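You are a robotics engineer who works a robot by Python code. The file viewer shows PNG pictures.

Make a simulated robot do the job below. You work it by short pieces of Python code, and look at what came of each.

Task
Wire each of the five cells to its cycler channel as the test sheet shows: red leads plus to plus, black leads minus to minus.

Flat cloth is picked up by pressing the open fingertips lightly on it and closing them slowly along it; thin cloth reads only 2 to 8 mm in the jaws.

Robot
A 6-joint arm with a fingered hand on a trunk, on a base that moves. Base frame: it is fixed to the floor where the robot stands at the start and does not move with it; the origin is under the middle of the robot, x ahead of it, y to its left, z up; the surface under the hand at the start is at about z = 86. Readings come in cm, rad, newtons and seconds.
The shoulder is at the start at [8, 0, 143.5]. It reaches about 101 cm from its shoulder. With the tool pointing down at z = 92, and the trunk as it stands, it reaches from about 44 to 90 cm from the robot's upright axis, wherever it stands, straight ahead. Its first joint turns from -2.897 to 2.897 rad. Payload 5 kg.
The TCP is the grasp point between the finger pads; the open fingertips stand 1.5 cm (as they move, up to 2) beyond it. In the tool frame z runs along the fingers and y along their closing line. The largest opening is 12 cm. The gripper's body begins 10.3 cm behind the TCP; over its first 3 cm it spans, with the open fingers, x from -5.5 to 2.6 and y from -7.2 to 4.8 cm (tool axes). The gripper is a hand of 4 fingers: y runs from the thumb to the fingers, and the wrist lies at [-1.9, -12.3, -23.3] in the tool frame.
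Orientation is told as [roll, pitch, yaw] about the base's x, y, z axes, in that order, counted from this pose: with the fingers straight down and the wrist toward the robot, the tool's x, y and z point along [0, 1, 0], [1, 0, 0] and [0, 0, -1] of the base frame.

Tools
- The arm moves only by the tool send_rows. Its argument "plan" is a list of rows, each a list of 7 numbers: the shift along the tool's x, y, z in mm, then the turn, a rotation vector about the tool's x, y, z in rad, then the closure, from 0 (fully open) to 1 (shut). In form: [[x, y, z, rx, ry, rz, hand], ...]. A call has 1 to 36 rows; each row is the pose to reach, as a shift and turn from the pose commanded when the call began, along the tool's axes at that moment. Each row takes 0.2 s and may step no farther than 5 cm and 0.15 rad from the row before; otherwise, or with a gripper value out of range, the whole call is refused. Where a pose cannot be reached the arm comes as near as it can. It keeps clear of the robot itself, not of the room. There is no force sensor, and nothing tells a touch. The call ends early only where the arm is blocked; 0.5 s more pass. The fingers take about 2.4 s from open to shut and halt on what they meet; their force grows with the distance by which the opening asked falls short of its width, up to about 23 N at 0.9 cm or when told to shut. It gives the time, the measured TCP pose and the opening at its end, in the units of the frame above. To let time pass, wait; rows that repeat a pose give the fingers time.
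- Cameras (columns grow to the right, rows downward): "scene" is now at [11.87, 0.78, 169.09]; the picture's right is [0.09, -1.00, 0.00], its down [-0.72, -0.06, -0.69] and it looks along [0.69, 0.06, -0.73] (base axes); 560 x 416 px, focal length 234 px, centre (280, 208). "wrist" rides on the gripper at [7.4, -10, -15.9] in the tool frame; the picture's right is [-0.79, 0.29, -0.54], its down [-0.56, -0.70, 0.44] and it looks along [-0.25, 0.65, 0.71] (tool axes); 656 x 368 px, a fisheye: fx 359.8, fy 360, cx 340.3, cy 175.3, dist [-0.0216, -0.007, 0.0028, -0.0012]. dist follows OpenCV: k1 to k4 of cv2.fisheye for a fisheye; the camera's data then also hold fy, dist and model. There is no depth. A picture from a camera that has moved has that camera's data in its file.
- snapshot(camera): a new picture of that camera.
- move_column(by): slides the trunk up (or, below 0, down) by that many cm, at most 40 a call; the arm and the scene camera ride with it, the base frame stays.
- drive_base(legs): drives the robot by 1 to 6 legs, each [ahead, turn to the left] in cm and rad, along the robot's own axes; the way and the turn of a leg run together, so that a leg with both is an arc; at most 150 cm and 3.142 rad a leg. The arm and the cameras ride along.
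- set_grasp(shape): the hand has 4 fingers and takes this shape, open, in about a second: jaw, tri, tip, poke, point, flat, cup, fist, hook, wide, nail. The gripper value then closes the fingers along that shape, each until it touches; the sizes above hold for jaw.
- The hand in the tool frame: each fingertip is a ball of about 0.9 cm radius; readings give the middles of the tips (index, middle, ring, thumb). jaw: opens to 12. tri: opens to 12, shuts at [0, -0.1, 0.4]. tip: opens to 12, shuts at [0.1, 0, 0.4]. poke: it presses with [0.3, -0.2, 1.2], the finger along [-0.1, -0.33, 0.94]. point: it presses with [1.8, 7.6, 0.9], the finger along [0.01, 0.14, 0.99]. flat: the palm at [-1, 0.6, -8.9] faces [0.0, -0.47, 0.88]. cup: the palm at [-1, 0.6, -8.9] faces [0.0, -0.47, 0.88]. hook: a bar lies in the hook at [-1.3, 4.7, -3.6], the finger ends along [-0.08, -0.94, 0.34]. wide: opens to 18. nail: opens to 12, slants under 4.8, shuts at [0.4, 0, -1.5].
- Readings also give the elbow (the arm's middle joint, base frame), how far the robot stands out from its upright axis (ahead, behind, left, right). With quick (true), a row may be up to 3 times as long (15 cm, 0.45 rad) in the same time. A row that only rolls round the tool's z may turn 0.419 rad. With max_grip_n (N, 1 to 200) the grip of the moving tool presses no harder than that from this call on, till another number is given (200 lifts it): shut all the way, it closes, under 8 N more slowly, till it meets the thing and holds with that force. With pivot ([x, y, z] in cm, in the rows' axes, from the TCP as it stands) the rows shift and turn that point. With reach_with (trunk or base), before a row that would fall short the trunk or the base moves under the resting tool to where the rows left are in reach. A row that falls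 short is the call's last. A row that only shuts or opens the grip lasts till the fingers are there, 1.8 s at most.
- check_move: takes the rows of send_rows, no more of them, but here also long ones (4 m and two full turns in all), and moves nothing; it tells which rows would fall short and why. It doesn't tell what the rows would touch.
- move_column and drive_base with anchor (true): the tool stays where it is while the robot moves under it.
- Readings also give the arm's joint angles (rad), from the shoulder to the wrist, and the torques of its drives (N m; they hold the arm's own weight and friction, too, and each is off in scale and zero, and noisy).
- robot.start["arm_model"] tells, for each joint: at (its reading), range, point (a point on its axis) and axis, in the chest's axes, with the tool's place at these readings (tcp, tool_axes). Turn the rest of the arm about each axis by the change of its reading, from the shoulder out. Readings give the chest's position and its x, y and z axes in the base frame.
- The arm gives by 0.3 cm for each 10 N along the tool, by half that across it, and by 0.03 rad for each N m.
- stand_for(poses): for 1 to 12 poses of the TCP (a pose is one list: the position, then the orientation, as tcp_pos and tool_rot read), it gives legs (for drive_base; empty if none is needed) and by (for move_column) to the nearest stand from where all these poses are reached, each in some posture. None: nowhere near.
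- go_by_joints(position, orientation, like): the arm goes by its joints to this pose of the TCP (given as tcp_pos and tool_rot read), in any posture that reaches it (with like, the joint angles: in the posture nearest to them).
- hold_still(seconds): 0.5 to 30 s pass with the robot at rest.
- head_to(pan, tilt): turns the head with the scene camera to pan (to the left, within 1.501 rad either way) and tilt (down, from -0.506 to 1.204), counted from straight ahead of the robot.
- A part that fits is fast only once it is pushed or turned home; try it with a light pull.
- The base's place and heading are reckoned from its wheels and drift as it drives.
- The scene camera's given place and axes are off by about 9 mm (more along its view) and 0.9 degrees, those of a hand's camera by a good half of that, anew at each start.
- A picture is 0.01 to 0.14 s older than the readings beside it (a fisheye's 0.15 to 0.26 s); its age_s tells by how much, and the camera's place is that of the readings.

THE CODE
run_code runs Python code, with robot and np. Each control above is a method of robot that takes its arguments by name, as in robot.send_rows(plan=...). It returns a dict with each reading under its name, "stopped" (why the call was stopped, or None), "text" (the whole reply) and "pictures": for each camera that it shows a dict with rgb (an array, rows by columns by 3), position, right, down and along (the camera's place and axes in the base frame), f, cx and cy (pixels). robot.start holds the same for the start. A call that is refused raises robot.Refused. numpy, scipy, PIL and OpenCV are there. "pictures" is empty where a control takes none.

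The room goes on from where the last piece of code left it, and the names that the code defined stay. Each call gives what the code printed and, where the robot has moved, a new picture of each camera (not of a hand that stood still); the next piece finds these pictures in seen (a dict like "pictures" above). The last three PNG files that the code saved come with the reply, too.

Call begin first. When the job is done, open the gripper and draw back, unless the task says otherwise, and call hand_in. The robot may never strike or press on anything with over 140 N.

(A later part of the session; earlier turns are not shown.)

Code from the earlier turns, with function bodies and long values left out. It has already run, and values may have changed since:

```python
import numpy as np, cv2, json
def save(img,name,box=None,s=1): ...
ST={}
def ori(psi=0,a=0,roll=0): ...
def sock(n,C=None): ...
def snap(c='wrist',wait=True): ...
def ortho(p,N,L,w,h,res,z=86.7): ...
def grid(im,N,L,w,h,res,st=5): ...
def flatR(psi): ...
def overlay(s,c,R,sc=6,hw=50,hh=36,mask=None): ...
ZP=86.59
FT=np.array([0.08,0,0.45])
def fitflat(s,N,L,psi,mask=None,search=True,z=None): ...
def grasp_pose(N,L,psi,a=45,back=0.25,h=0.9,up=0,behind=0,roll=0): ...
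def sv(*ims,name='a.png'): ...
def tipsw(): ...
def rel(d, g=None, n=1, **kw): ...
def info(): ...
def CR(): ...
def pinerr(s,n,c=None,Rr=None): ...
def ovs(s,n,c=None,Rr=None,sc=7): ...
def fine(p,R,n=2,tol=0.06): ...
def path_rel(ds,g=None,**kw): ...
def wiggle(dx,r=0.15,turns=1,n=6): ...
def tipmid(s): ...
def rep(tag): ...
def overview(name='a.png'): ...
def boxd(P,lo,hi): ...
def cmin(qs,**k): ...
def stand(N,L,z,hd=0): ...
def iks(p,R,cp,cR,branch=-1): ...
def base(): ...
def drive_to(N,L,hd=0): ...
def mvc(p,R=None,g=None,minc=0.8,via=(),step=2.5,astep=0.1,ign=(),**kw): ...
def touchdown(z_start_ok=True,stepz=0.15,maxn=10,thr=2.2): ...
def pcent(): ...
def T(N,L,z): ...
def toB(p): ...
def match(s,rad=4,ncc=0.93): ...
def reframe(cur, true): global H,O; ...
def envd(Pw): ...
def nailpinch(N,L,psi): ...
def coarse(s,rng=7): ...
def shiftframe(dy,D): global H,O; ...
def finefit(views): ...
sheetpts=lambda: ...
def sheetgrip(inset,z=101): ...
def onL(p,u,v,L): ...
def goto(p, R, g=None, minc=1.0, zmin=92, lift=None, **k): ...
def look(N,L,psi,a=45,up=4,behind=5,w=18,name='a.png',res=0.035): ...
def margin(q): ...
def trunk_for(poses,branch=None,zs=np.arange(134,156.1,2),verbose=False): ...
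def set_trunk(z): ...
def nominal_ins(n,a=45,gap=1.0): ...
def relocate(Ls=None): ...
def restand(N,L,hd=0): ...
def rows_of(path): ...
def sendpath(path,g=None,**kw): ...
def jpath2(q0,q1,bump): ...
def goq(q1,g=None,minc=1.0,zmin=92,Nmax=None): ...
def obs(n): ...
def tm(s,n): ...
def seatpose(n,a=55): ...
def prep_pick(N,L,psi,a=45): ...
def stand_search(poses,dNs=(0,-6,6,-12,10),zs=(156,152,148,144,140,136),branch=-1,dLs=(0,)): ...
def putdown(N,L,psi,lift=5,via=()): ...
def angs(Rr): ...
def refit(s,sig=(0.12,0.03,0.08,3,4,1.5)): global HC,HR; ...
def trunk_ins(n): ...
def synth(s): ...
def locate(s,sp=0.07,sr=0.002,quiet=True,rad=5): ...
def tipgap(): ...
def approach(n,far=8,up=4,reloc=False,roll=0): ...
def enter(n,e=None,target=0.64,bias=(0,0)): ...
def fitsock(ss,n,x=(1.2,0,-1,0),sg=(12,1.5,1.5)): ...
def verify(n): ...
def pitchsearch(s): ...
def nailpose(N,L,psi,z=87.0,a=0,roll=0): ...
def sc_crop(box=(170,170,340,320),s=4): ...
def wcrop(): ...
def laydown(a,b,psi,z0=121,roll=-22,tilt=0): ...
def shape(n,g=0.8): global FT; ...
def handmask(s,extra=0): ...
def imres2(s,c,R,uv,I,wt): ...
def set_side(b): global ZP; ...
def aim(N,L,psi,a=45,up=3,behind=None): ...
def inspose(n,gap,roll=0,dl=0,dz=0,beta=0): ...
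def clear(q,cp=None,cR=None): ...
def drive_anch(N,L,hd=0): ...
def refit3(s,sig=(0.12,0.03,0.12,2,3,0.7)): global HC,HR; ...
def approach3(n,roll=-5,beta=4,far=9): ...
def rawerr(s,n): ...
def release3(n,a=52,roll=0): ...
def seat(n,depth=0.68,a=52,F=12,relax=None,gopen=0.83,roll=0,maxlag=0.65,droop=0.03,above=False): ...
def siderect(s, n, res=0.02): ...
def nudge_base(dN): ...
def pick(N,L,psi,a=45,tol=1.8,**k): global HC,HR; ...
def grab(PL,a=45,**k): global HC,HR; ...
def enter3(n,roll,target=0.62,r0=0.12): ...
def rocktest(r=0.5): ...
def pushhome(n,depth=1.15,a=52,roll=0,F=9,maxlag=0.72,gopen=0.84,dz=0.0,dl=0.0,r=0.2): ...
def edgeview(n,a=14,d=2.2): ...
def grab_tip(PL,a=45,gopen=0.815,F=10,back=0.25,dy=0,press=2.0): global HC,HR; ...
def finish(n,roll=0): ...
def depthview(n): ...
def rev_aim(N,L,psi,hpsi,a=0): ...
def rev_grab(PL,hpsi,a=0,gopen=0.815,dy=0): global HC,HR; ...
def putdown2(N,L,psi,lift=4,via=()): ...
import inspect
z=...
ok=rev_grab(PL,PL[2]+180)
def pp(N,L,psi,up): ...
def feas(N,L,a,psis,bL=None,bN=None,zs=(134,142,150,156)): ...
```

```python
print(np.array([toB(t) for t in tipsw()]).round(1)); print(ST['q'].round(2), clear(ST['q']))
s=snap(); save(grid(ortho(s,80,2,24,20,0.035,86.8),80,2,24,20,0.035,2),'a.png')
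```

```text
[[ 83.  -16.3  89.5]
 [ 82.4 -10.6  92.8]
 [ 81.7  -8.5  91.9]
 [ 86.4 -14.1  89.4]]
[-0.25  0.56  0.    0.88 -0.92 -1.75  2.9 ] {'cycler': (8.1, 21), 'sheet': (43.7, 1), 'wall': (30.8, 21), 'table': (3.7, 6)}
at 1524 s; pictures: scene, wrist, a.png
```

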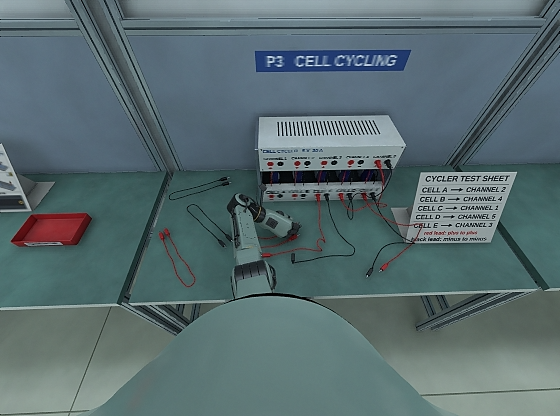

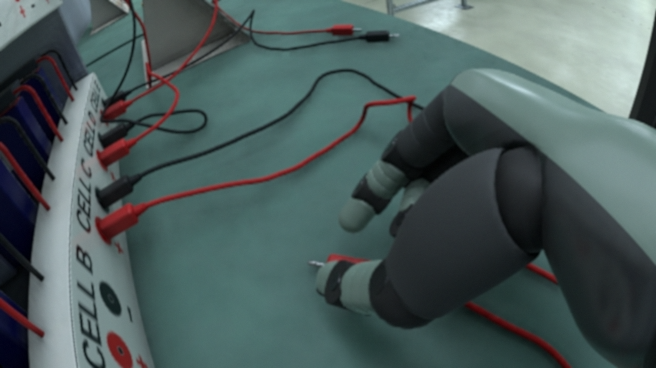

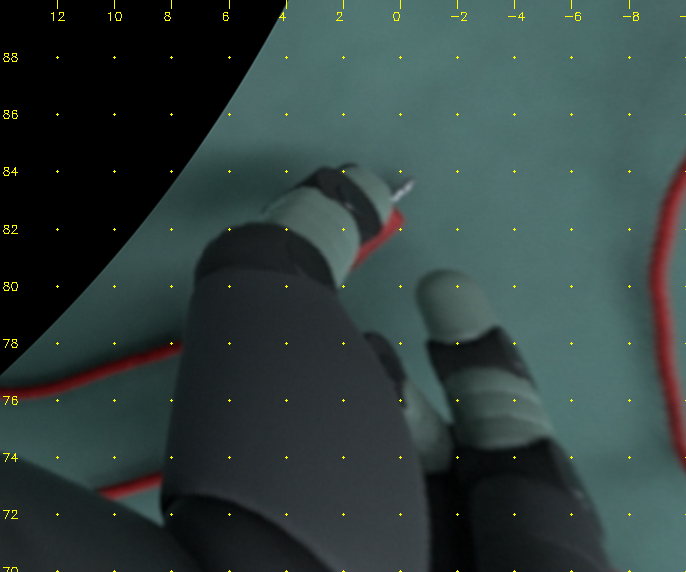

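```python
for a in (45,40,36,32):
    p,R=nominal_ins('B+',a=a,gap=-1.0); q=iks(p,R,T(14.5,10.2,138),ST['cR'],-1); print(a,clear(q,cp=T(14.5,10.2,138)),round(margin(q),2))
    print(trunk_for([grasp_pose(81.9,1.65,-48,a,up=4),grasp_pose(81.9,1.65,-48,a)]))
print(tipsw().round(1)); print(np.array(ST['r']['fingertips']))
```

```text
45 {'cycler': (3.1, 11), 'sheet': (40.7, 9), 'wall': (23.6, 0), 'table': (4.7, 6)} 0.7
(np.float64(0.12207392243222022), np.float64(142.0))
40 {'cycler': (3.0, 11), 'sheet': (40.7, 9), 'wall': (23.6, 0), 'table': (5.3, 6)} 0.74
(np.float64(0.13750984916420456), np.float64(144.0))
36 {'cycler': (2.9, 11), 'sheet': (40.7, 9), 'wall': (23.6, 0), 'table': (5.7, 11)} 0.7
(np.float64(0.1644834393078431), np.float64(146.0))
32 {'cycler': (2.1, 20), 'sheet': (40.7, 9), 'wall': (23.6, 0), 'table': (5.8, 1)} 0.64
(np.float64(0.16810895797980657), np.float64(148.0))
[[80.3  0.3 89.5]
 [78.6  5.8 92.8]
 [77.5  7.7 91.9]
 [83.2  3.2 89.4]]
[[ 0.2   2.04  0.41]
 [-1.16 -0.36 -5.64]
 [-3.35 -0.83 -6.52]
 [ 0.03 -2.06  0.33]]
at 1524 s; pictures: none, as the robot has not moved
```

```python
ok=pick(81.9,1.65,-48,38); print(ok); info()
```

```text
res flat/side 8.07 10.59
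fit [ 81.84   1.55 -49.28] flat
down 7 6.4 [87.28 87.25]
tips [[0.15, 1.45, 0.49], [0.2, -1.49, 0.4]]
angs [-1.3 37.9] [-0.9 39.6] res 11.3 7.9 c [-0.11  0.1   1.07] [-0.2   0.1   1.09] tip [2.01 0.15 2.91]
True
tcp [81.46  1.75 89.93] tipz [89.64 89.73] tips [0.15, 1.45, 0.49] [0.2, -1.49, 0.4] gap 1.17 tq [-0.9, 19.21, 0.5, 12.55, -2.33, -0.49, -0.17] None
at 1537 s; pictures: scene, wrist, a.png
```

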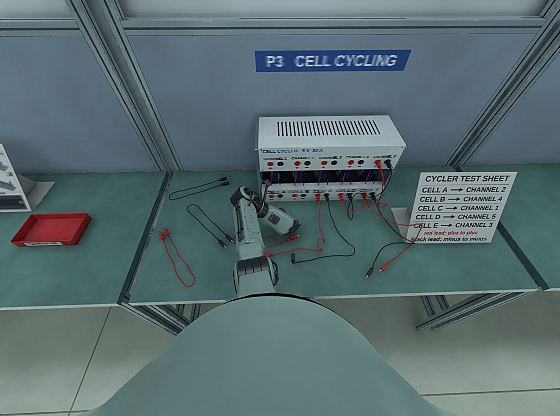

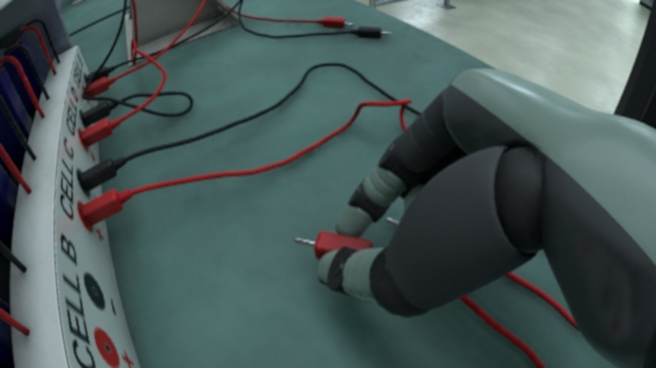

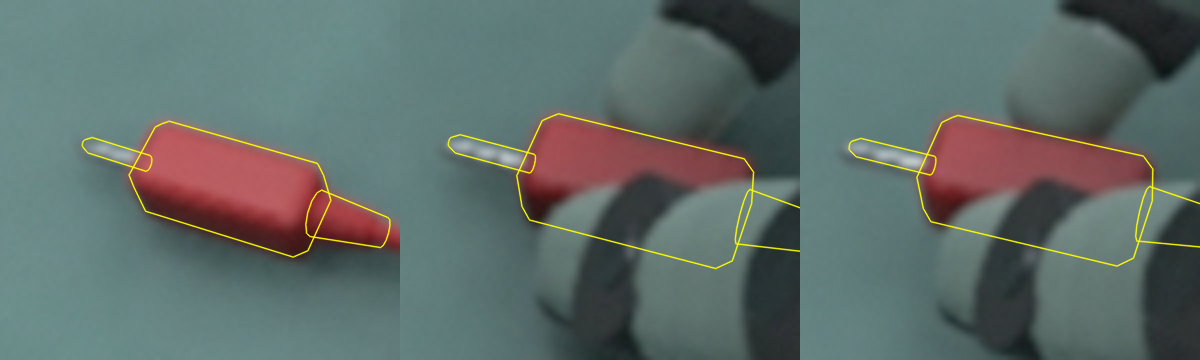

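```python
n='B+'; rel([0,0,2],n=3); s,im=approach(n,far=7,up=2.0,roll=0); sv(im,ovs(s,n,sc=3)); info()
```

```text
refit [-0.8 34.5] c [-0.17  0.08  1.1 ] tip [2.19 0.12 2.72] res 6.8 gap 1.17
refit [-1.2 34.1] c [-0.15  0.08  1.09] tip [2.21 0.14 2.69] res 6.4 gap 1.16
loc 10 [-0.06  0.06  0.06] [-0.3  1.2 -0.5] rms 0.1
err [-0.83  0.13  0.18] [ 0.1 -0.2] [[0.15, 1.46, 0.34], [0.16, -1.47, 0.39]]
tcp [92.4   1.13 90.98] tipz [90.78 90.75] tips [0.15, 1.46, 0.34] [0.16, -1.47, 0.39] gap 1.16 tq [-0.61, 17.43, 0.56, 15.31, -1.97, 0.58, 0.05] None
at 1544 s; pictures: scene, wrist, a.png
```

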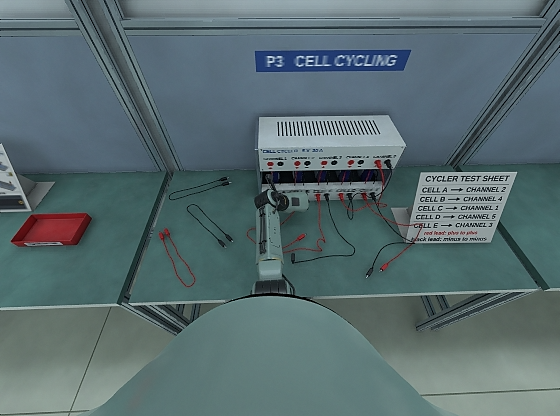

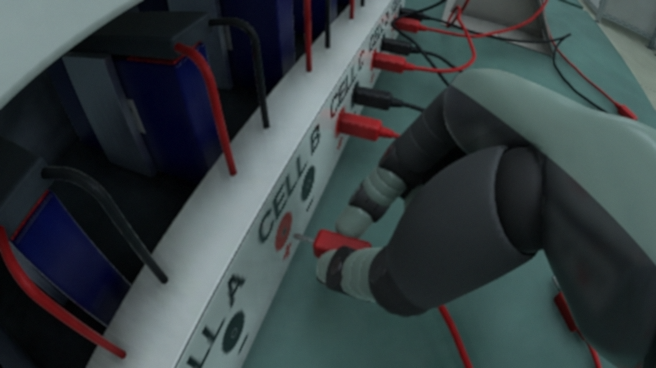

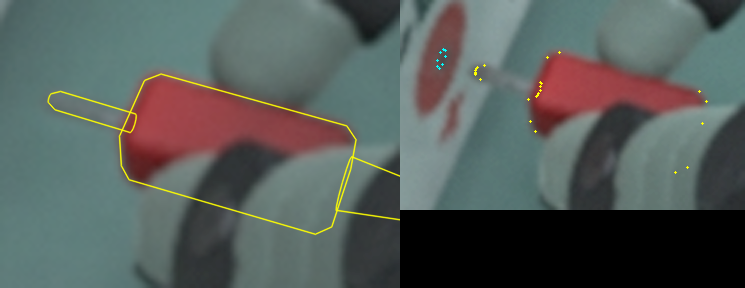

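```python
ok,ims=enter(n,pinerr(s,n)[0]); print(ok,ST['depth'])
if ok:
    ok2,ims2=seat(n,roll=0); print(ok2); path_rel([[-0.3,0,0.8],[-1.5,0,2]]); x,im=depthview(n); sv(*ims2,im)
else: sv(*ims)
```

```text
pre [-0.38 -0.04 -0.02]
cmd 0.05 [ 0.03 -0.05 -0.03] [-1.  1.  1.] 2.93
cmd 0.35 [ 0.18 -0.11  0.02] [0. 0. 1.] 2.82
cmd 0.60 [ 0.33 -0.07  0.02] [3. 1. 1.] 2.73
cmd 0.85 [ 0.63 -0.05  0.02] [ 2. -0.  3.] 2.84
cmd 1.10 [ 0.77 -0.08 -0.1 ] [3. 1. 2.] 2.84
True 0.7690990821441707
regrip at [-2.56 -0.07  0.07] [-6.  2.  2.]
-2.47/0.21/6N -2.35/0.40/10N -2.30/0.54/7N -2.19/0.64/11N -1.84/0.48/8N -1.74/0.59/10N [-1.74 -0.05  0.04] [[0.26, 1.35], [-0.07, -1.37]]
True
depth B+ [ 1.26 -0.51 -1.2   1.25]
at 1581 s; pictures: scene, wrist, a.png
```

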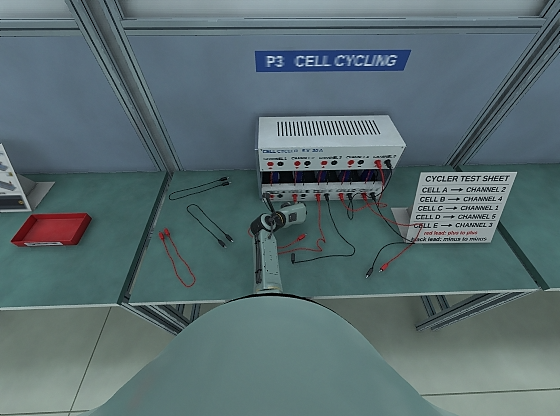

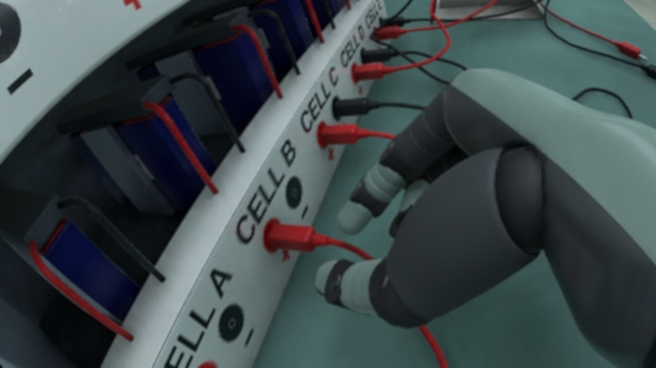

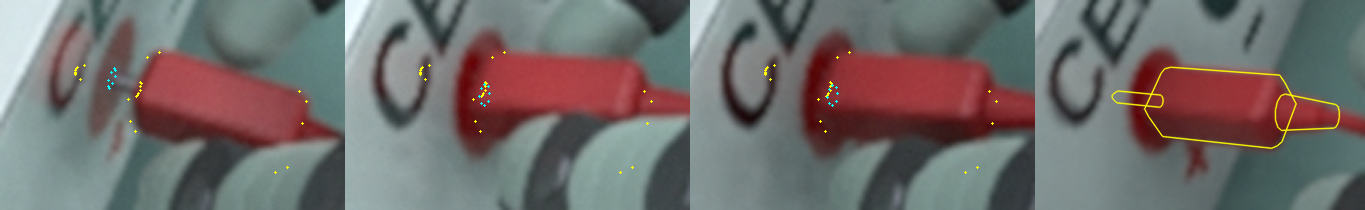

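```python
path_rel([[-1,0,2],[-3,0,4],[-6,0,6]]); goto(T(68,-14,108),ori(70,20)); S=overview('a.png'); info()
```

```text
tcp [ 67.96 -14.3  108.16] tipz [107.75 107.85] tips [0.22, 1.9, 0.51] [-0.02, -2.15, 0.33] gap 1.9 tq [-0.81, 14.6, 0.0, 11.66, 1.12, 1.06, -0.02] None
at 1586 s; pictures: scene, wrist, a.png
```

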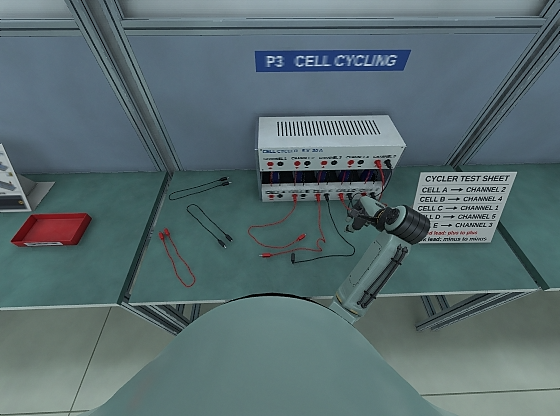

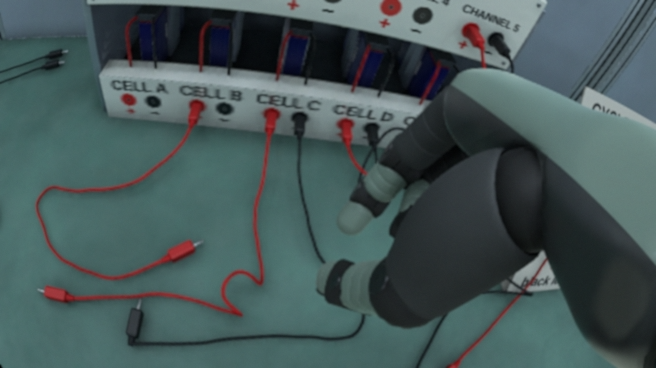

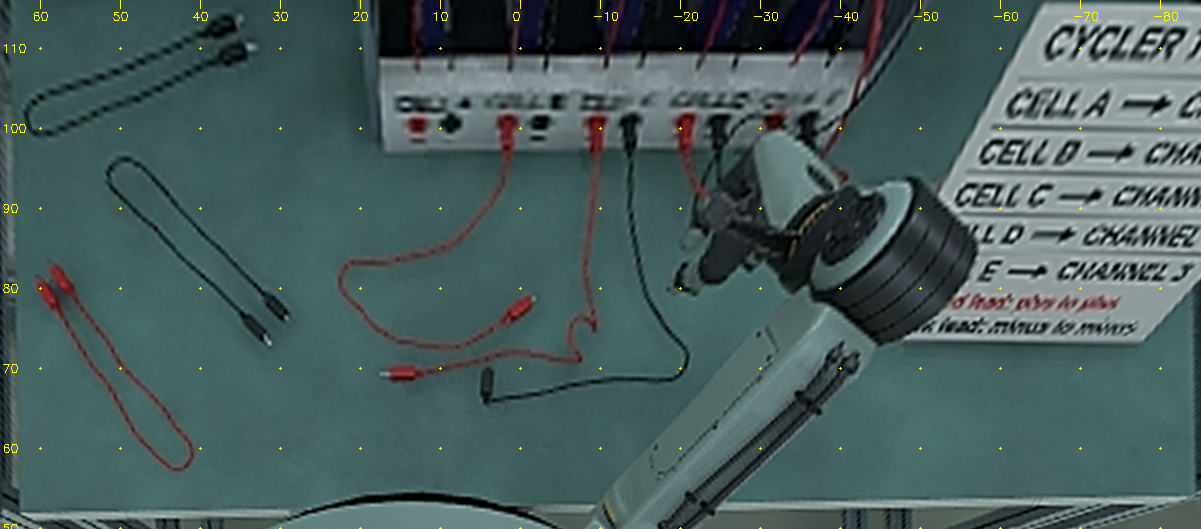

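```python
print(FT)
def upposes(n):
    out=[]
    for gap,a,roll in ((9,6,-5),(-0.7,6,-5),(-0.7,6,2)):
        R=ori(0,a,roll); out.append((sock(n)+CR()@np.array([-2.9-gap,0,0.3])-R@np.array([-0.3,0,0.45]),R))
    return out+[seatpose(n,52)]
def marg(poses,bN,bL,zs=(156,152,148,144,140,136),br=-1):
    best=(-9,None)
    for z in zs:
        cp=T(bN,bL,z); m=0.5
        for p,R in poses:
            q=iks(p,R,cp,ST['cR'],br)
            if q is None: m=-9; break
            c=clear(q,cp=cp); m=min(m,margin(q))
            if min(c['cycler'][0],c['sheet'][0],c['wall'][0])<0.8 or (c['table'][0]<2 and c['table'][1]>18): m=-5; break
        if m>best[0]: best=(round(float(m),2),z)
    return best
for n_ in ('4-','4+','3-','3+'):
    print(n_,[(bN,bL,marg(upposes(n_),bN,bL,zs=(156,150,144))) for bN,bL in ((14.5,10),(20,10),(20,20),(14.5,2))])
print([(bL,marg([grasp_pose(76.5,-0.2,-55,0),grasp_pose(76.5,-0.2,-55,0,up=6,behind=3.5)],14.5,bL,zs=(156,148,140))) for bL in (10,16,22,28)])
print([(bL,marg([grasp_pose(76.5,-0.2,-55,0),grasp_pose(76.5,-0.2,-55,0,up=6,behind=3.5)],20,bL,zs=(156,148,140))) for bL in (10,16,22,28)])
```

```text
[0.08 0.   0.45]
4- [(14.5, 10, (0.34, 150)), (20, 10, (0.45, 156)), (20, 20, (0.47, 150)), (14.5, 2, (0.4, 156))]
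4+ [(14.5, 10, (0.34, 150)), (20, 10, (0.39, 156)), (20, 20, (0.49, 156)), (14.5, 2, (0.35, 156))]
3- [(14.5, 10, (0.36, 156)), (20, 10, (0.3, 156)), (20, 20, (0.43, 156)), (14.5, 2, (0.27, 156))]
3+ [(14.5, 10, (0.31, 156)), (20, 10, (0.25, 156)), (20, 20, (0.38, 156)), (14.5, 2, (0.22, 156))]
[(10, (-9, None)), (16, (-9, None)), (22, (-9, None)), (28, (-9, None))]
[(10, (-9, None)), (16, (-9, None)), (22, (0.03, 156)), (28, (-9, None))]
at 1586 s; pictures: none, as the robot has not moved
```

```python
r=restand(19,23); print(base()); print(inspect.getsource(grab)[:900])
```

```text
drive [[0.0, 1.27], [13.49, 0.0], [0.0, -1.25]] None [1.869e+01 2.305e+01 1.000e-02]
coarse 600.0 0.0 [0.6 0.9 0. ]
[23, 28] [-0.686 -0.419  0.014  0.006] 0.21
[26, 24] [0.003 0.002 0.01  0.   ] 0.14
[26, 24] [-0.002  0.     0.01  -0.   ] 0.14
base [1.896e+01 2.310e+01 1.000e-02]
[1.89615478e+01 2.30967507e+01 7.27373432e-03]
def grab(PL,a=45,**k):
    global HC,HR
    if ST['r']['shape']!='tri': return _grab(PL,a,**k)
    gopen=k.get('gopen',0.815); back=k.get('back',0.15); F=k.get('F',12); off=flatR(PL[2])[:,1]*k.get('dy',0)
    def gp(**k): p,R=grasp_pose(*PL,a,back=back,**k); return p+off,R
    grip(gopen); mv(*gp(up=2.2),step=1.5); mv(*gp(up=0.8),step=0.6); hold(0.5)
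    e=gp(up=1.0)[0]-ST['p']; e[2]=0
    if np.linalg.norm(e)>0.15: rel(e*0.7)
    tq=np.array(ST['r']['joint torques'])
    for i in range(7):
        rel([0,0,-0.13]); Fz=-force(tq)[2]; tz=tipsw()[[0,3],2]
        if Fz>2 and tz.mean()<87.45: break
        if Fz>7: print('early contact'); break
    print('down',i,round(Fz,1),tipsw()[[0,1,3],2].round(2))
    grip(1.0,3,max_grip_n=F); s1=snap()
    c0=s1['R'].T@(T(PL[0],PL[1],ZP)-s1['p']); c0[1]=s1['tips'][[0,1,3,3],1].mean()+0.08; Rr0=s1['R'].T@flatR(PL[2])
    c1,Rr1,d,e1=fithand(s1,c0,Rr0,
at 1603 s; pictures: scene, wrist
```

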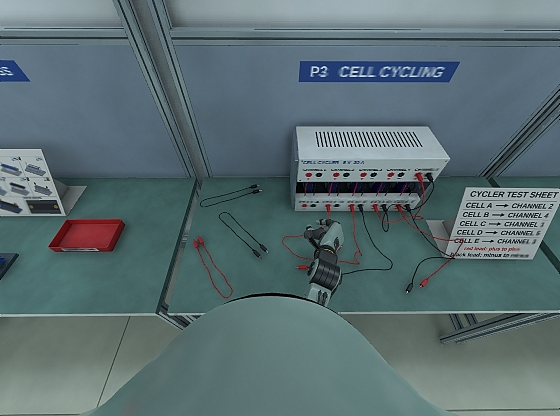

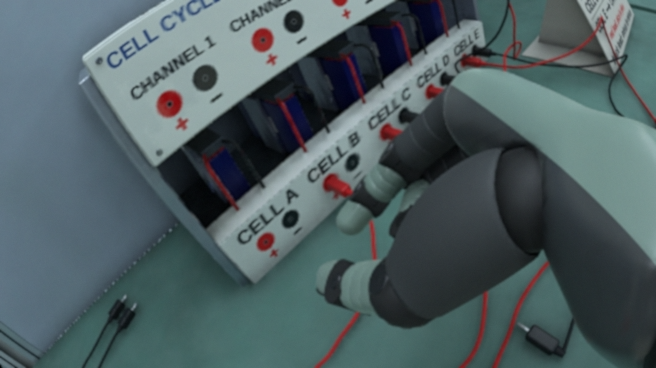

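```python
shape('tri')
for ps in (-55,-50,-45): print(ps,trunk_for([grasp_pose(76.3,-0.2,ps,0,up=6,behind=3.5),grasp_pose(76.3,-0.2,ps,0)],zs=np.arange(140,156.1,4)))
set_trunk(154)
s=look(76.3,-0.2,-35,0,up=3,behind=3.5,w=14)
set_side(False); x,e=fitflat(s,76.3,-0.2,-55); print(x,e); set_side(True); x2,e2=fitflat(s,*x,search=False); print(x2,e2); set_side(False)
```

```text
-55 (-9, None)
-50 (np.float64(0.04407309800834613), np.float64(156.0))
-45 (np.float64(0.06666729225948775), np.float64(156.0))
[ 75.9810918   -0.85860376 -55.04095689] 7.132859424339225
[ 76.09735825  -0.76351567 -56.84722654] 9.557505789355542
at 1613 s; pictures: scene, wrist, a.png
```

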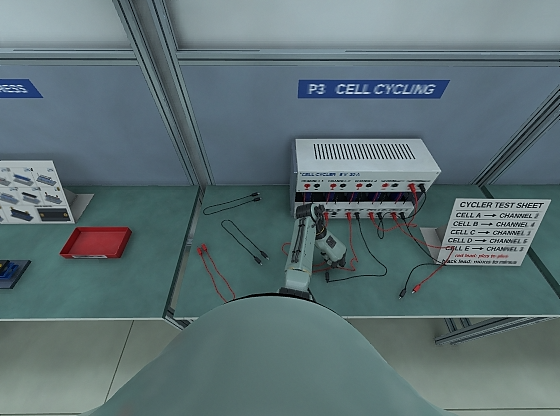

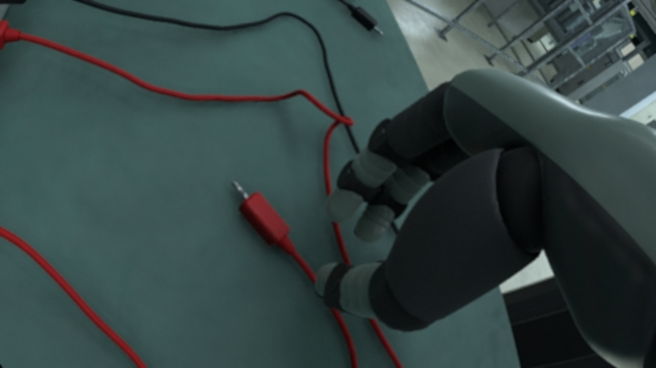

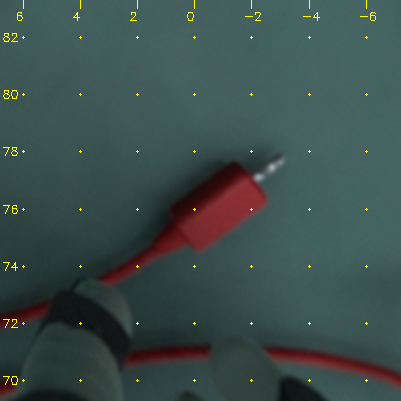

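```python
set_trunk(156); mvc(*grasp_pose(75.98,-0.86,-50,0,up=3,back=0.15)); print(ST['q'].round(2))
ims=grab([75.98,-0.86,-50],0,gopen=0.81); sv(*ims); info()
```

```text
[ 0.26  0.62  0.    0.73 -0.52 -1.74  2.21]
down 4 3.2 [87.04 87.04 87.12]
tips [[1.13, 1.24, 0.45], [-1.06, 1.25, 0.51], [0.1, -1.48, 0.36]]
angs [-0.8  0.4] [-1.   0.7] res 5.3 6.3 c [ 0.23 -0.05  0.98] [ 0.19 -0.06  1.03] tip [ 3.04 -0.01  1.07]
tcp [76.02 -0.51 89.99] tipz [89.54 89.63] tips [1.13, 1.24, 0.45] [0.1, -1.48, 0.36] gap 0.8 tq [-0.8, 20.01, 0.56, 10.81, -1.54, -0.89, -0.03] None
at 1625 s; pictures: scene, wrist, a.png
```

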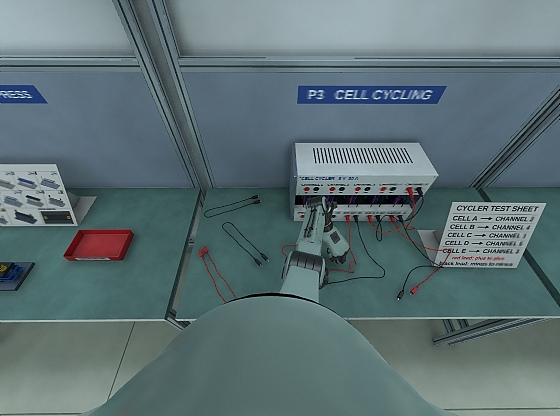

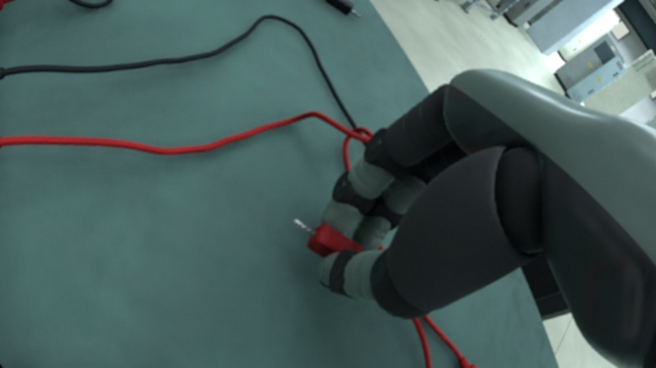

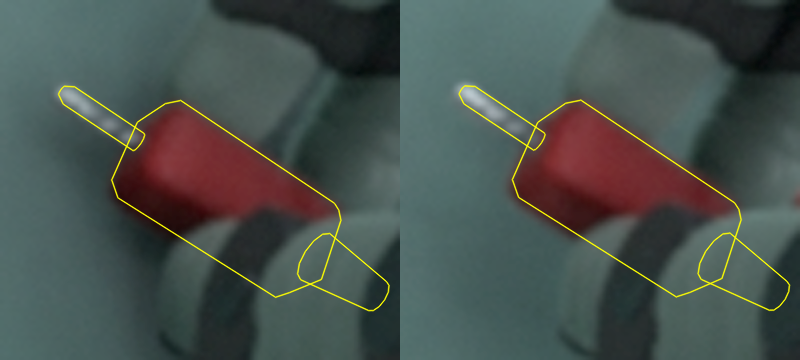

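```python
n='4+'; mvc(T(78,-2,97),ori(-30,4,-3),step=1.2); mvc(T(81,-12,107),ori(-8,6,-5),step=1.2); print(tipgap())
s,im=approach3(n,roll=-5); sv(im); info()
```

```text
2.79
margin 0.34 154.0
refit [-1.1 -3.8] c [ 0.16 -0.09  1.19] tip [ 3.02 -0.04  1.  ] res 9.6 [ 1.24  1.24 -1.59]
loc 17 [ 0.2   0.11 -0.01] [ 1.5 -1.3  0.4] rms 0.12
err [-7.99  0.01 -0.05] [0.2 4.1]
tcp [ 85.7  -20.74 110.31] tipz [109.93 109.78] tips [1.09, 1.24, 0.5] [0.02, -1.59, 0.39] gap 0.87 tq [-0.49, 22.39, -0.39, 14.92, -1.77, 0.67, -0.01] None
at 1635 s; pictures: scene, wrist, a.png
```

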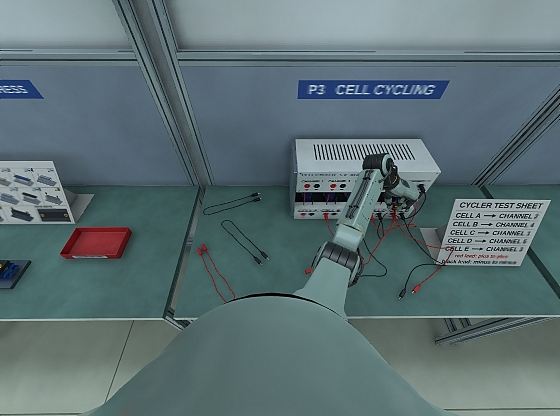

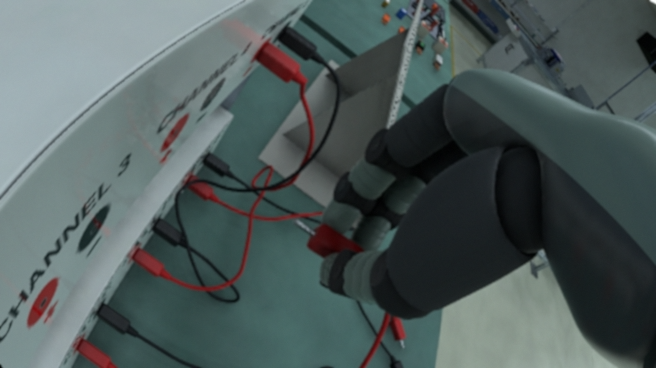

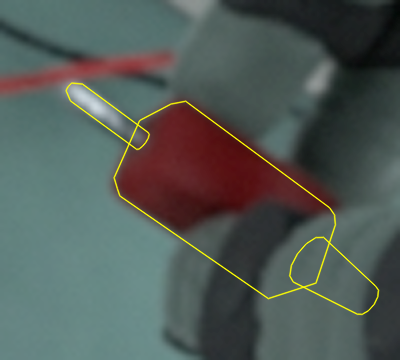

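```python
ok,ims=enter3(n,-5); print(ok,ST['depth'],ST['lag']); d=rocktest(); sv(*ims)
```

```text
refit [-1.1 -4.1] c [ 0.17 -0.11  1.17] tip [ 3.02 -0.05  0.97] res 9.1 [ 1.24  1.24 -1.59]
beta 7.0 mid 13 [-6.4   0.01 -0.01] bias [ 0.13  0.13 -0.04]
end clearance (0.8, 2) (20.2, 6)
pre [-0.43 -0.25 -0.06]
cmd 0.05 [ 0.04 -0.12  0.01] [ 1.  1. -1.] [[1.1, 1.34], [-1.08, 1.35], [-0.06, -1.46]]
cmd 0.35 [ 0.23 -0.11 -0.02] [ 5.  2. -2.] [[1.16, 1.17], [-1.08, 1.35], [-0.17, -1.57]]
cmd 0.60 [ 0.41 -0.1   0.  ] [ 4.  1. -1.] [[1.16, 1.17], [-1.05, 1.2], [0.04, -1.48]]
cmd 0.85 [ 0.67 -0.02  0.09] [ 6.  1. -1.] [[1.16, 1.17], [-1.24, 1.25], [0.04, -1.48]]
True 0.6664119292604832 0.18358807073951677
rock [[-0.04, 0.12, 5.92, 0.0], [-0.29, -0.17, -4.16, 0.03]] diff [ 0.25  0.29 10.08 -0.03]
at 1653 s; pictures: scene, wrist, a.png
```

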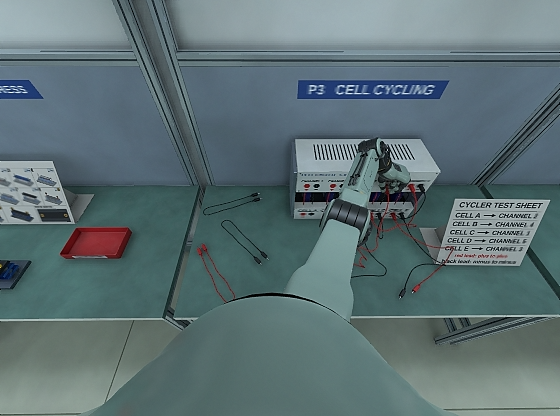

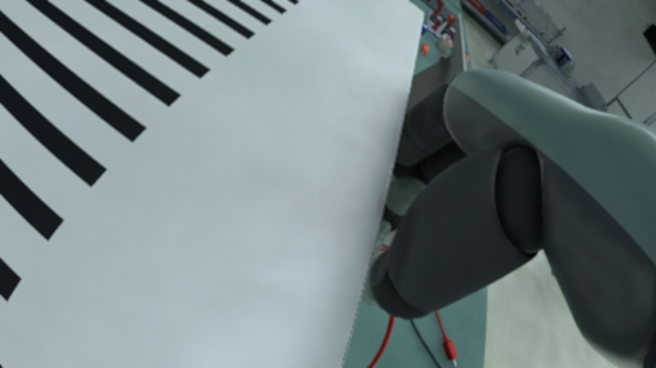

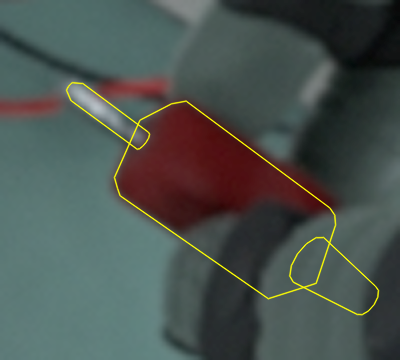

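```python
wiggle(0.3,r=0.1); ST['lag']=0.25
x,c,im=release3(n,roll=0); sv(im)
```

```text
in socket [ 0.75 -4.71 -6.2   1.76]
at 1664 s; pictures: scene, wrist, a.png
```

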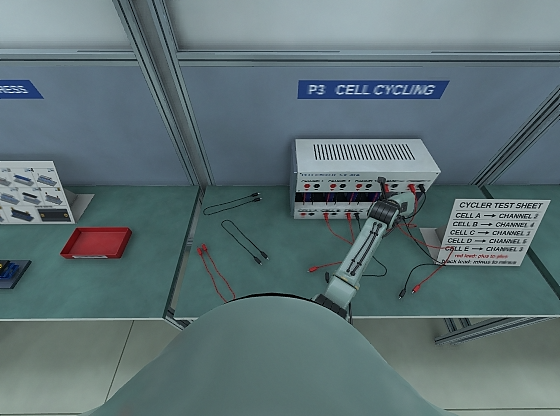

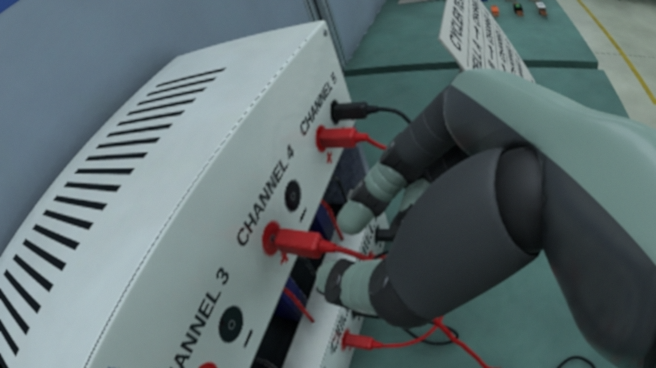

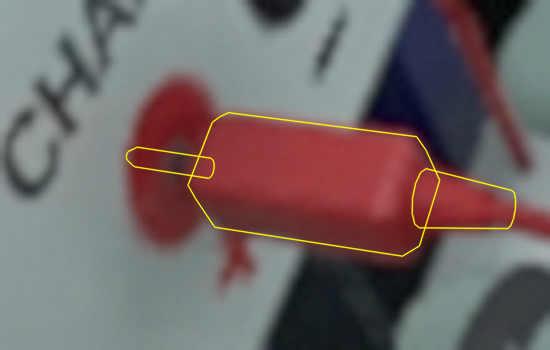

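```python
ok2,ims2=seat(n,x[0],droop=0.2,above=True,roll=0); print(ok2); path_rel([[-0.3,0,0.8],[-1.5,0,2]]); x,im=depthview(n); sv(*ims2,im)
```

```text
regrip at [-2.39  0.07 -0.11] [-2.  0.  2.]
-2.27/0.17/4N -2.16/0.37/5N -1.91/0.32/8N -1.73/0.34/7N -1.69/0.49/7N [-1.69 -0.03 -0.02] [[0.21, 1.33], [-0.05, -1.42]]
True
depth 4+ [ 1.16 -1.86  0.54  0.56]
at 1686 s; pictures: scene, wrist, a.png
```

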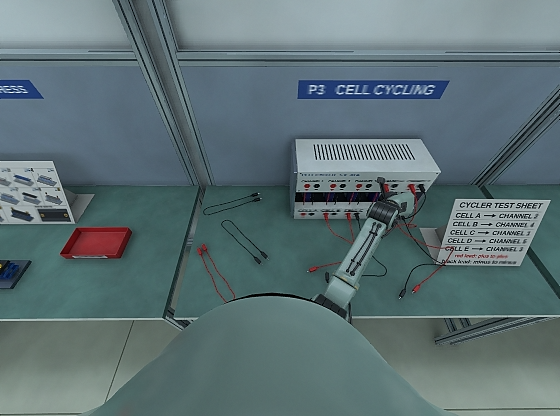

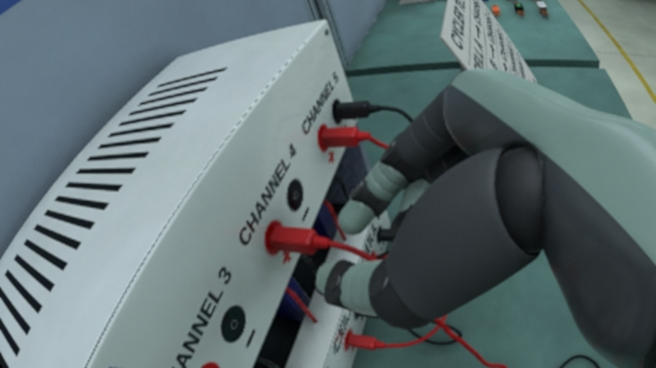

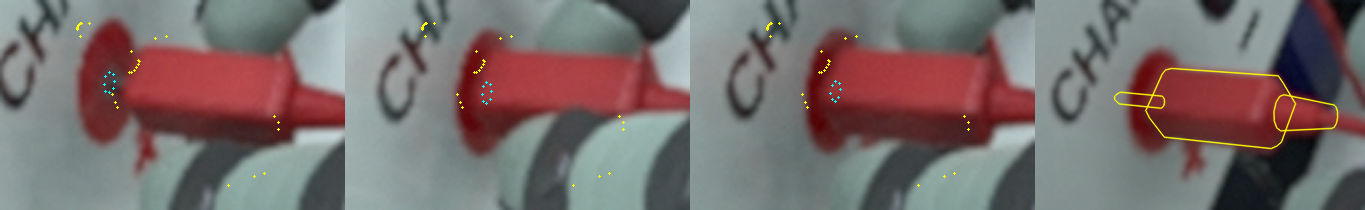

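```python
ims=pushhome(n,1.2,roll=0); x,im=depthview(n); sv(*ims,im); s=edgeview(n); print(fitsock([s],n)[0].round(2)); save(np.hstack([siderect(s,'4+'),siderect(s,'5+'),siderect(s,'5-')]),'b.png')
```

```text
behind at [-4.28 -0.02 -0.02] [[0.3, 1.01, 0.6], [-0.08, -1.0, 0.36]]
-4.28/0.29/11N/2.0 -4.16/0.44/8N/2.1 -4.07/0.64/9N/2.0 -3.97/0.81/17N/2.1 [-3.97 -0.15  0.07] [[0.3, 1.01], [-0.3, -1.05]]
depth 4+ [ 1.18 -6.1   0.    1.11]
[ 1.26 -0.45 -1.21  0.88]
at 1707 s; pictures: scene, wrist, a.png, b.png
```

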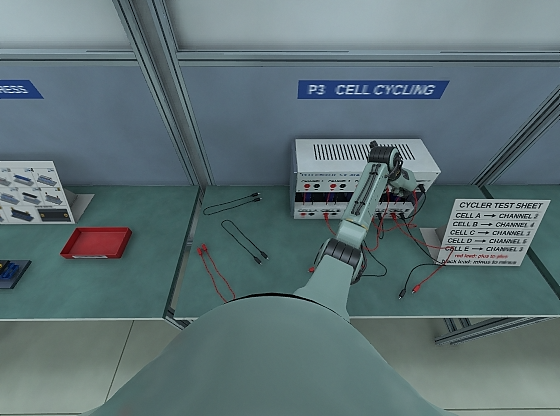

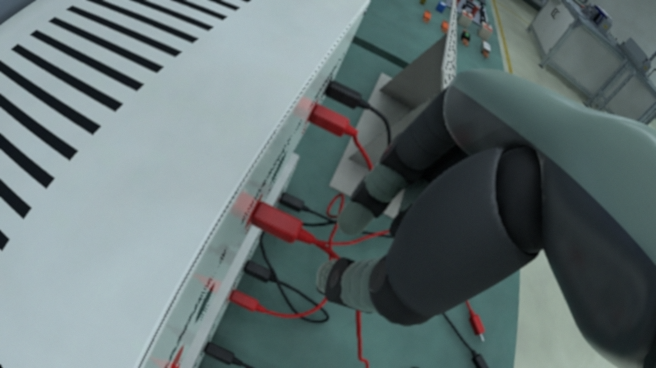

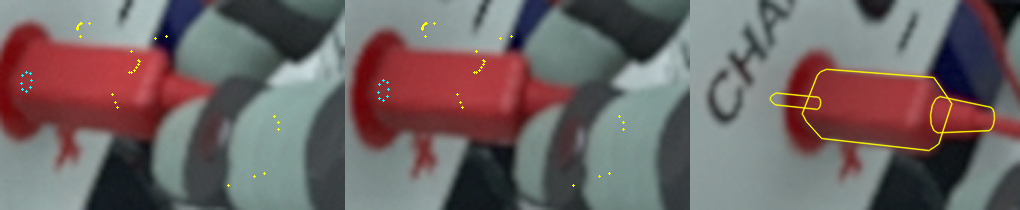

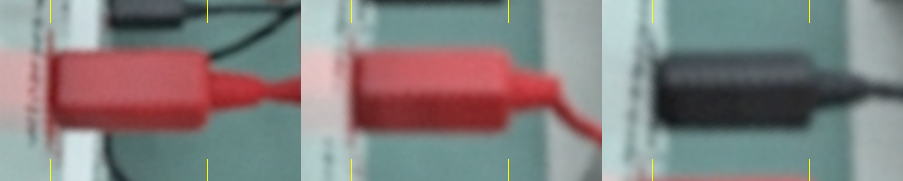

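```python
path_rel([[-3,0,1],[-6,0,2]]); goto(T(70,-8,112),ori(50,15,-5)); goto(T(74,18,104),ori(50,10,-5)); S=overview('a.png'); info()
```

```text
tcp [ 73.78  18.11 104.05] tipz [103.7  103.45] tips [0.18, 1.89, 0.55] [-0.02, -2.0, 0.43] gap 1.89 tq [-0.54, 7.79, -0.13, 14.12, -0.78, 1.11, -0.04] None
at 1714 s; pictures: scene, wrist, a.png
```

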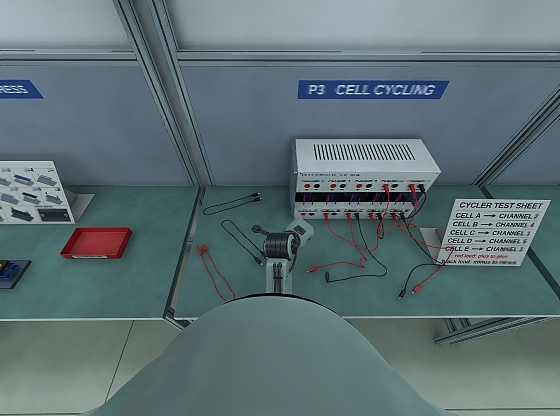

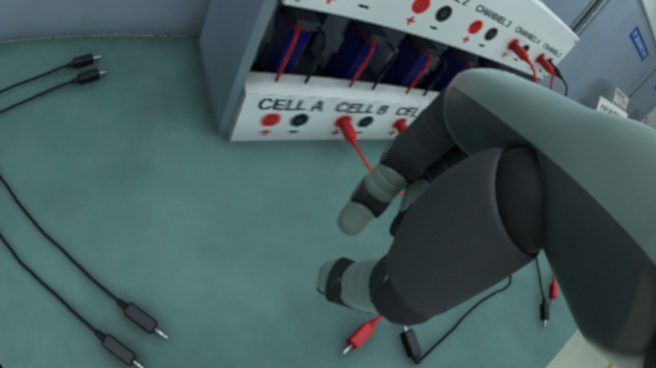

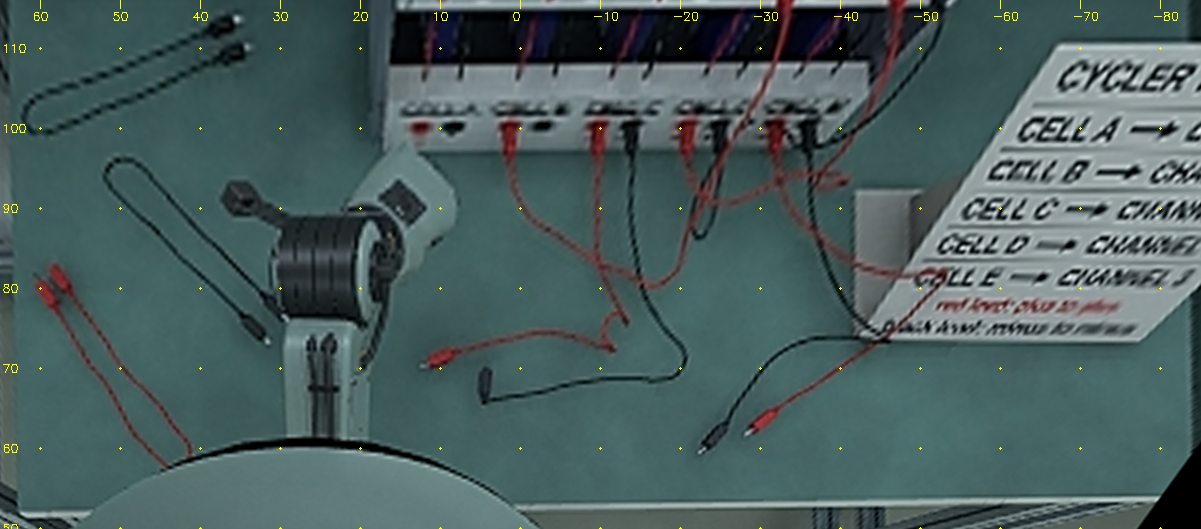

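```python
m,z=trunk_for([grasp_pose(77,30,40,0,up=8,behind=4),grasp_pose(77,30,40,0),grasp_pose(84,19,185,0),grasp_pose(84,19,185,0,up=5)]); print(m,z)
set_trunk(z)
PL,s=rev_aim(77,29.7,-140,40)
sv(overlay(s,T(PL[0],PL[1],ZP),flatR(PL[2]),4,hh=45),grid(ortho(s,76,31,14,14,0.035,86.8),76,31,14,14,0.035,2))
```

```text
0.23829519212800712 150.0
fit [  76.41   29.31 -147.87] True 9.2
at 1718 s; pictures: scene, wrist, a.png
```

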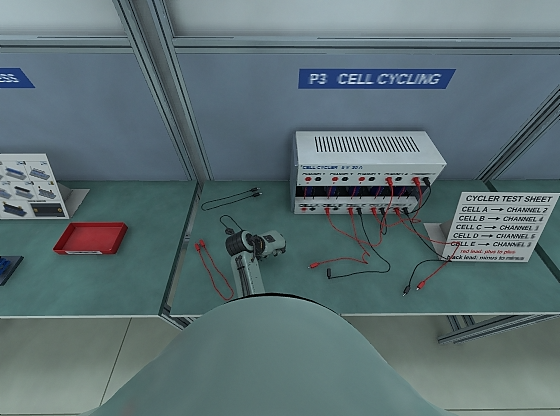

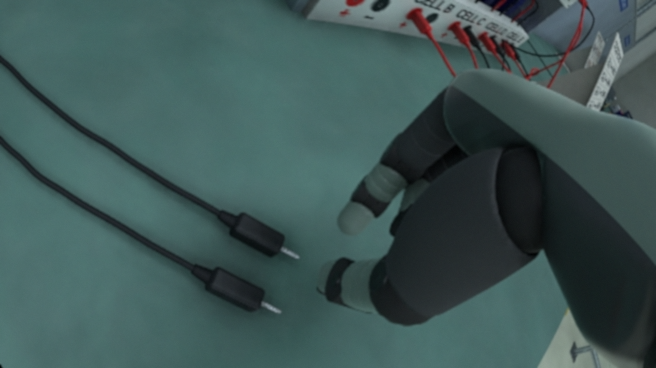

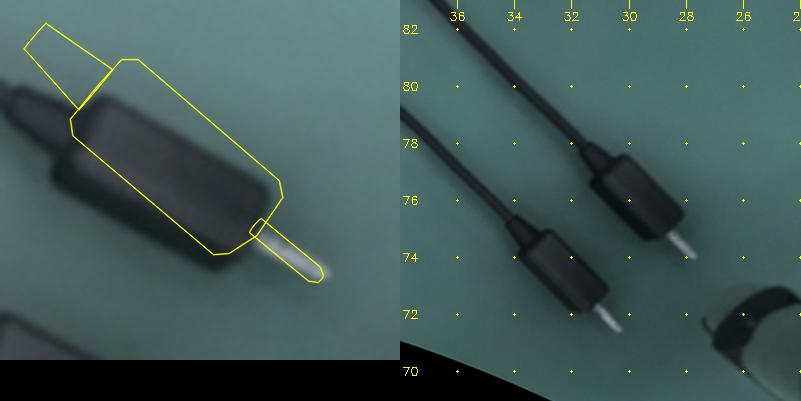

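```python
set_side(False); PL,e=fitflat(s,76.1,29.7,-137,search=False); print(PL,e); sv(overlay(s,T(PL[0],PL[1],ZP),flatR(PL[2]),4,hh=45))
```

```text
[  76.08069019   29.6455954  -135.07338112] 3.9029480610376224
at 1718 s; pictures: a.png
```

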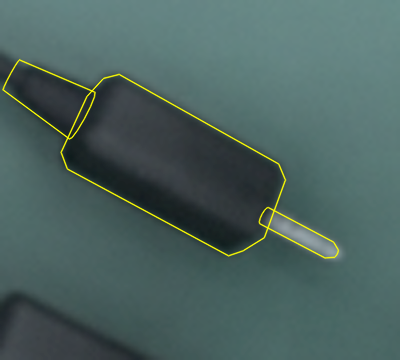

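```python
ok=rev_grab(PL,PL[2]+180)
if ok:
    putdown2(84,18,5,lift=2.5,via=[pp(74,23,-80,3),pp(77,19,-25,3)])
    goto(T(74,8,104),ori(110,15)); s=snap(); save(grid(ortho(s,80,22,36,28,0.04,86.8),80,22,36,28,0.04,2),'a.png')
```

```text
held 2.77
at 1743 s; pictures: scene, wrist, a.png
```

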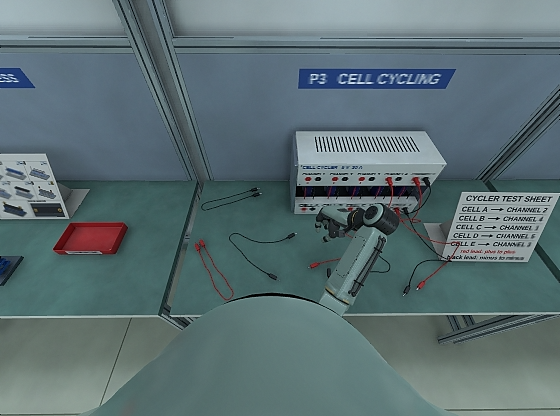

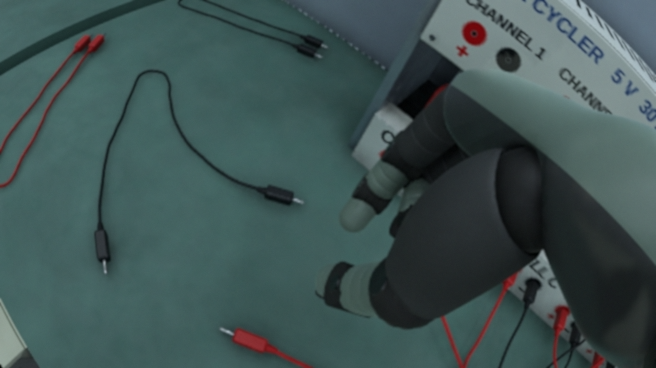

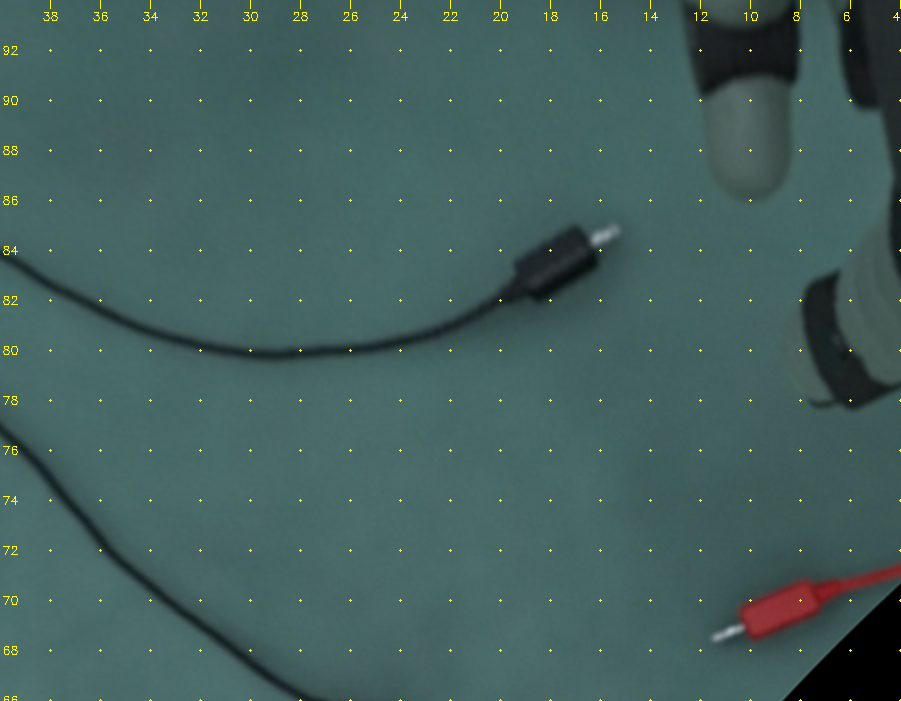

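```python
def feas2(N,L,psi,a,roll=0,bN=None,bL=None,zs=(134,140,146,152)):
    b=base(); bN=b[0] if bN is None else bN; bL=b[1] if bL is None else bL
    for br in (-1,1):
        best=(-9,None,None)
        for z in zs:
            cp=T(bN,bL,z); p,R=grasp_pose(N,L,psi,a,roll=roll); q=iks(p,R,cp,ST['cR'],br)
            if q is None: continue
            c=clear(q,cp=cp); m=margin(q)
            if m>best[0]: best=(round(float(m),2),z,q.round(2).tolist(),c['cycler'],c['table'])
        print(psi,a,br,best)
feas2(83.5,17.7,-62,45); feas2(83.5,17.7,-55,45); feas2(83.5,17.7,-62,38); feas2(83.5,17.7,-62,38,bN=25,bL=35)
```

```text
-62 45 -1 (-0.04, 146, [-0.26, 0.85, 0.0, 0.21, -0.76, -1.7, -2.93], (10.8, 20), (1.1, 6))
-62 45 1 (0.02, 140, [-0.26, 0.65, 0.0, 0.8, 2.3, 1.98, -0.08], (10.8, 20), (1.1, 6))
-55 45 -1 (0.05, 140, [-0.28, 0.55, 0.0, 0.98, -0.9, -1.95, 2.93], (11.6, 11), (1.1, 6))
-55 45 1 (0.2, 146, [-0.28, 0.62, 0.0, 0.68, 2.3, 1.8, -0.03], (11.6, 11), (1.1, 6))
-62 38 -1 (-9, None, None)
-62 38 1 (0.19, 146, [-0.23, 0.75, 0.0, 0.5, 2.44, 1.81, 0.01], (8.8, 20), (1.9, 6))
-62 38 -1 (0.13, 146, [-0.05, 0.42, 0.0, 1.09, -0.82, -1.87, 2.83], (8.8, 20), (1.9, 6))
-62 38 1 (0.28, 152, [-0.05, 0.48, 0.0, 0.81, 2.36, 1.72, -0.15], (8.8, 20), (1.9, 6))
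at 1743 s; pictures: none, as the robot has not moved
```

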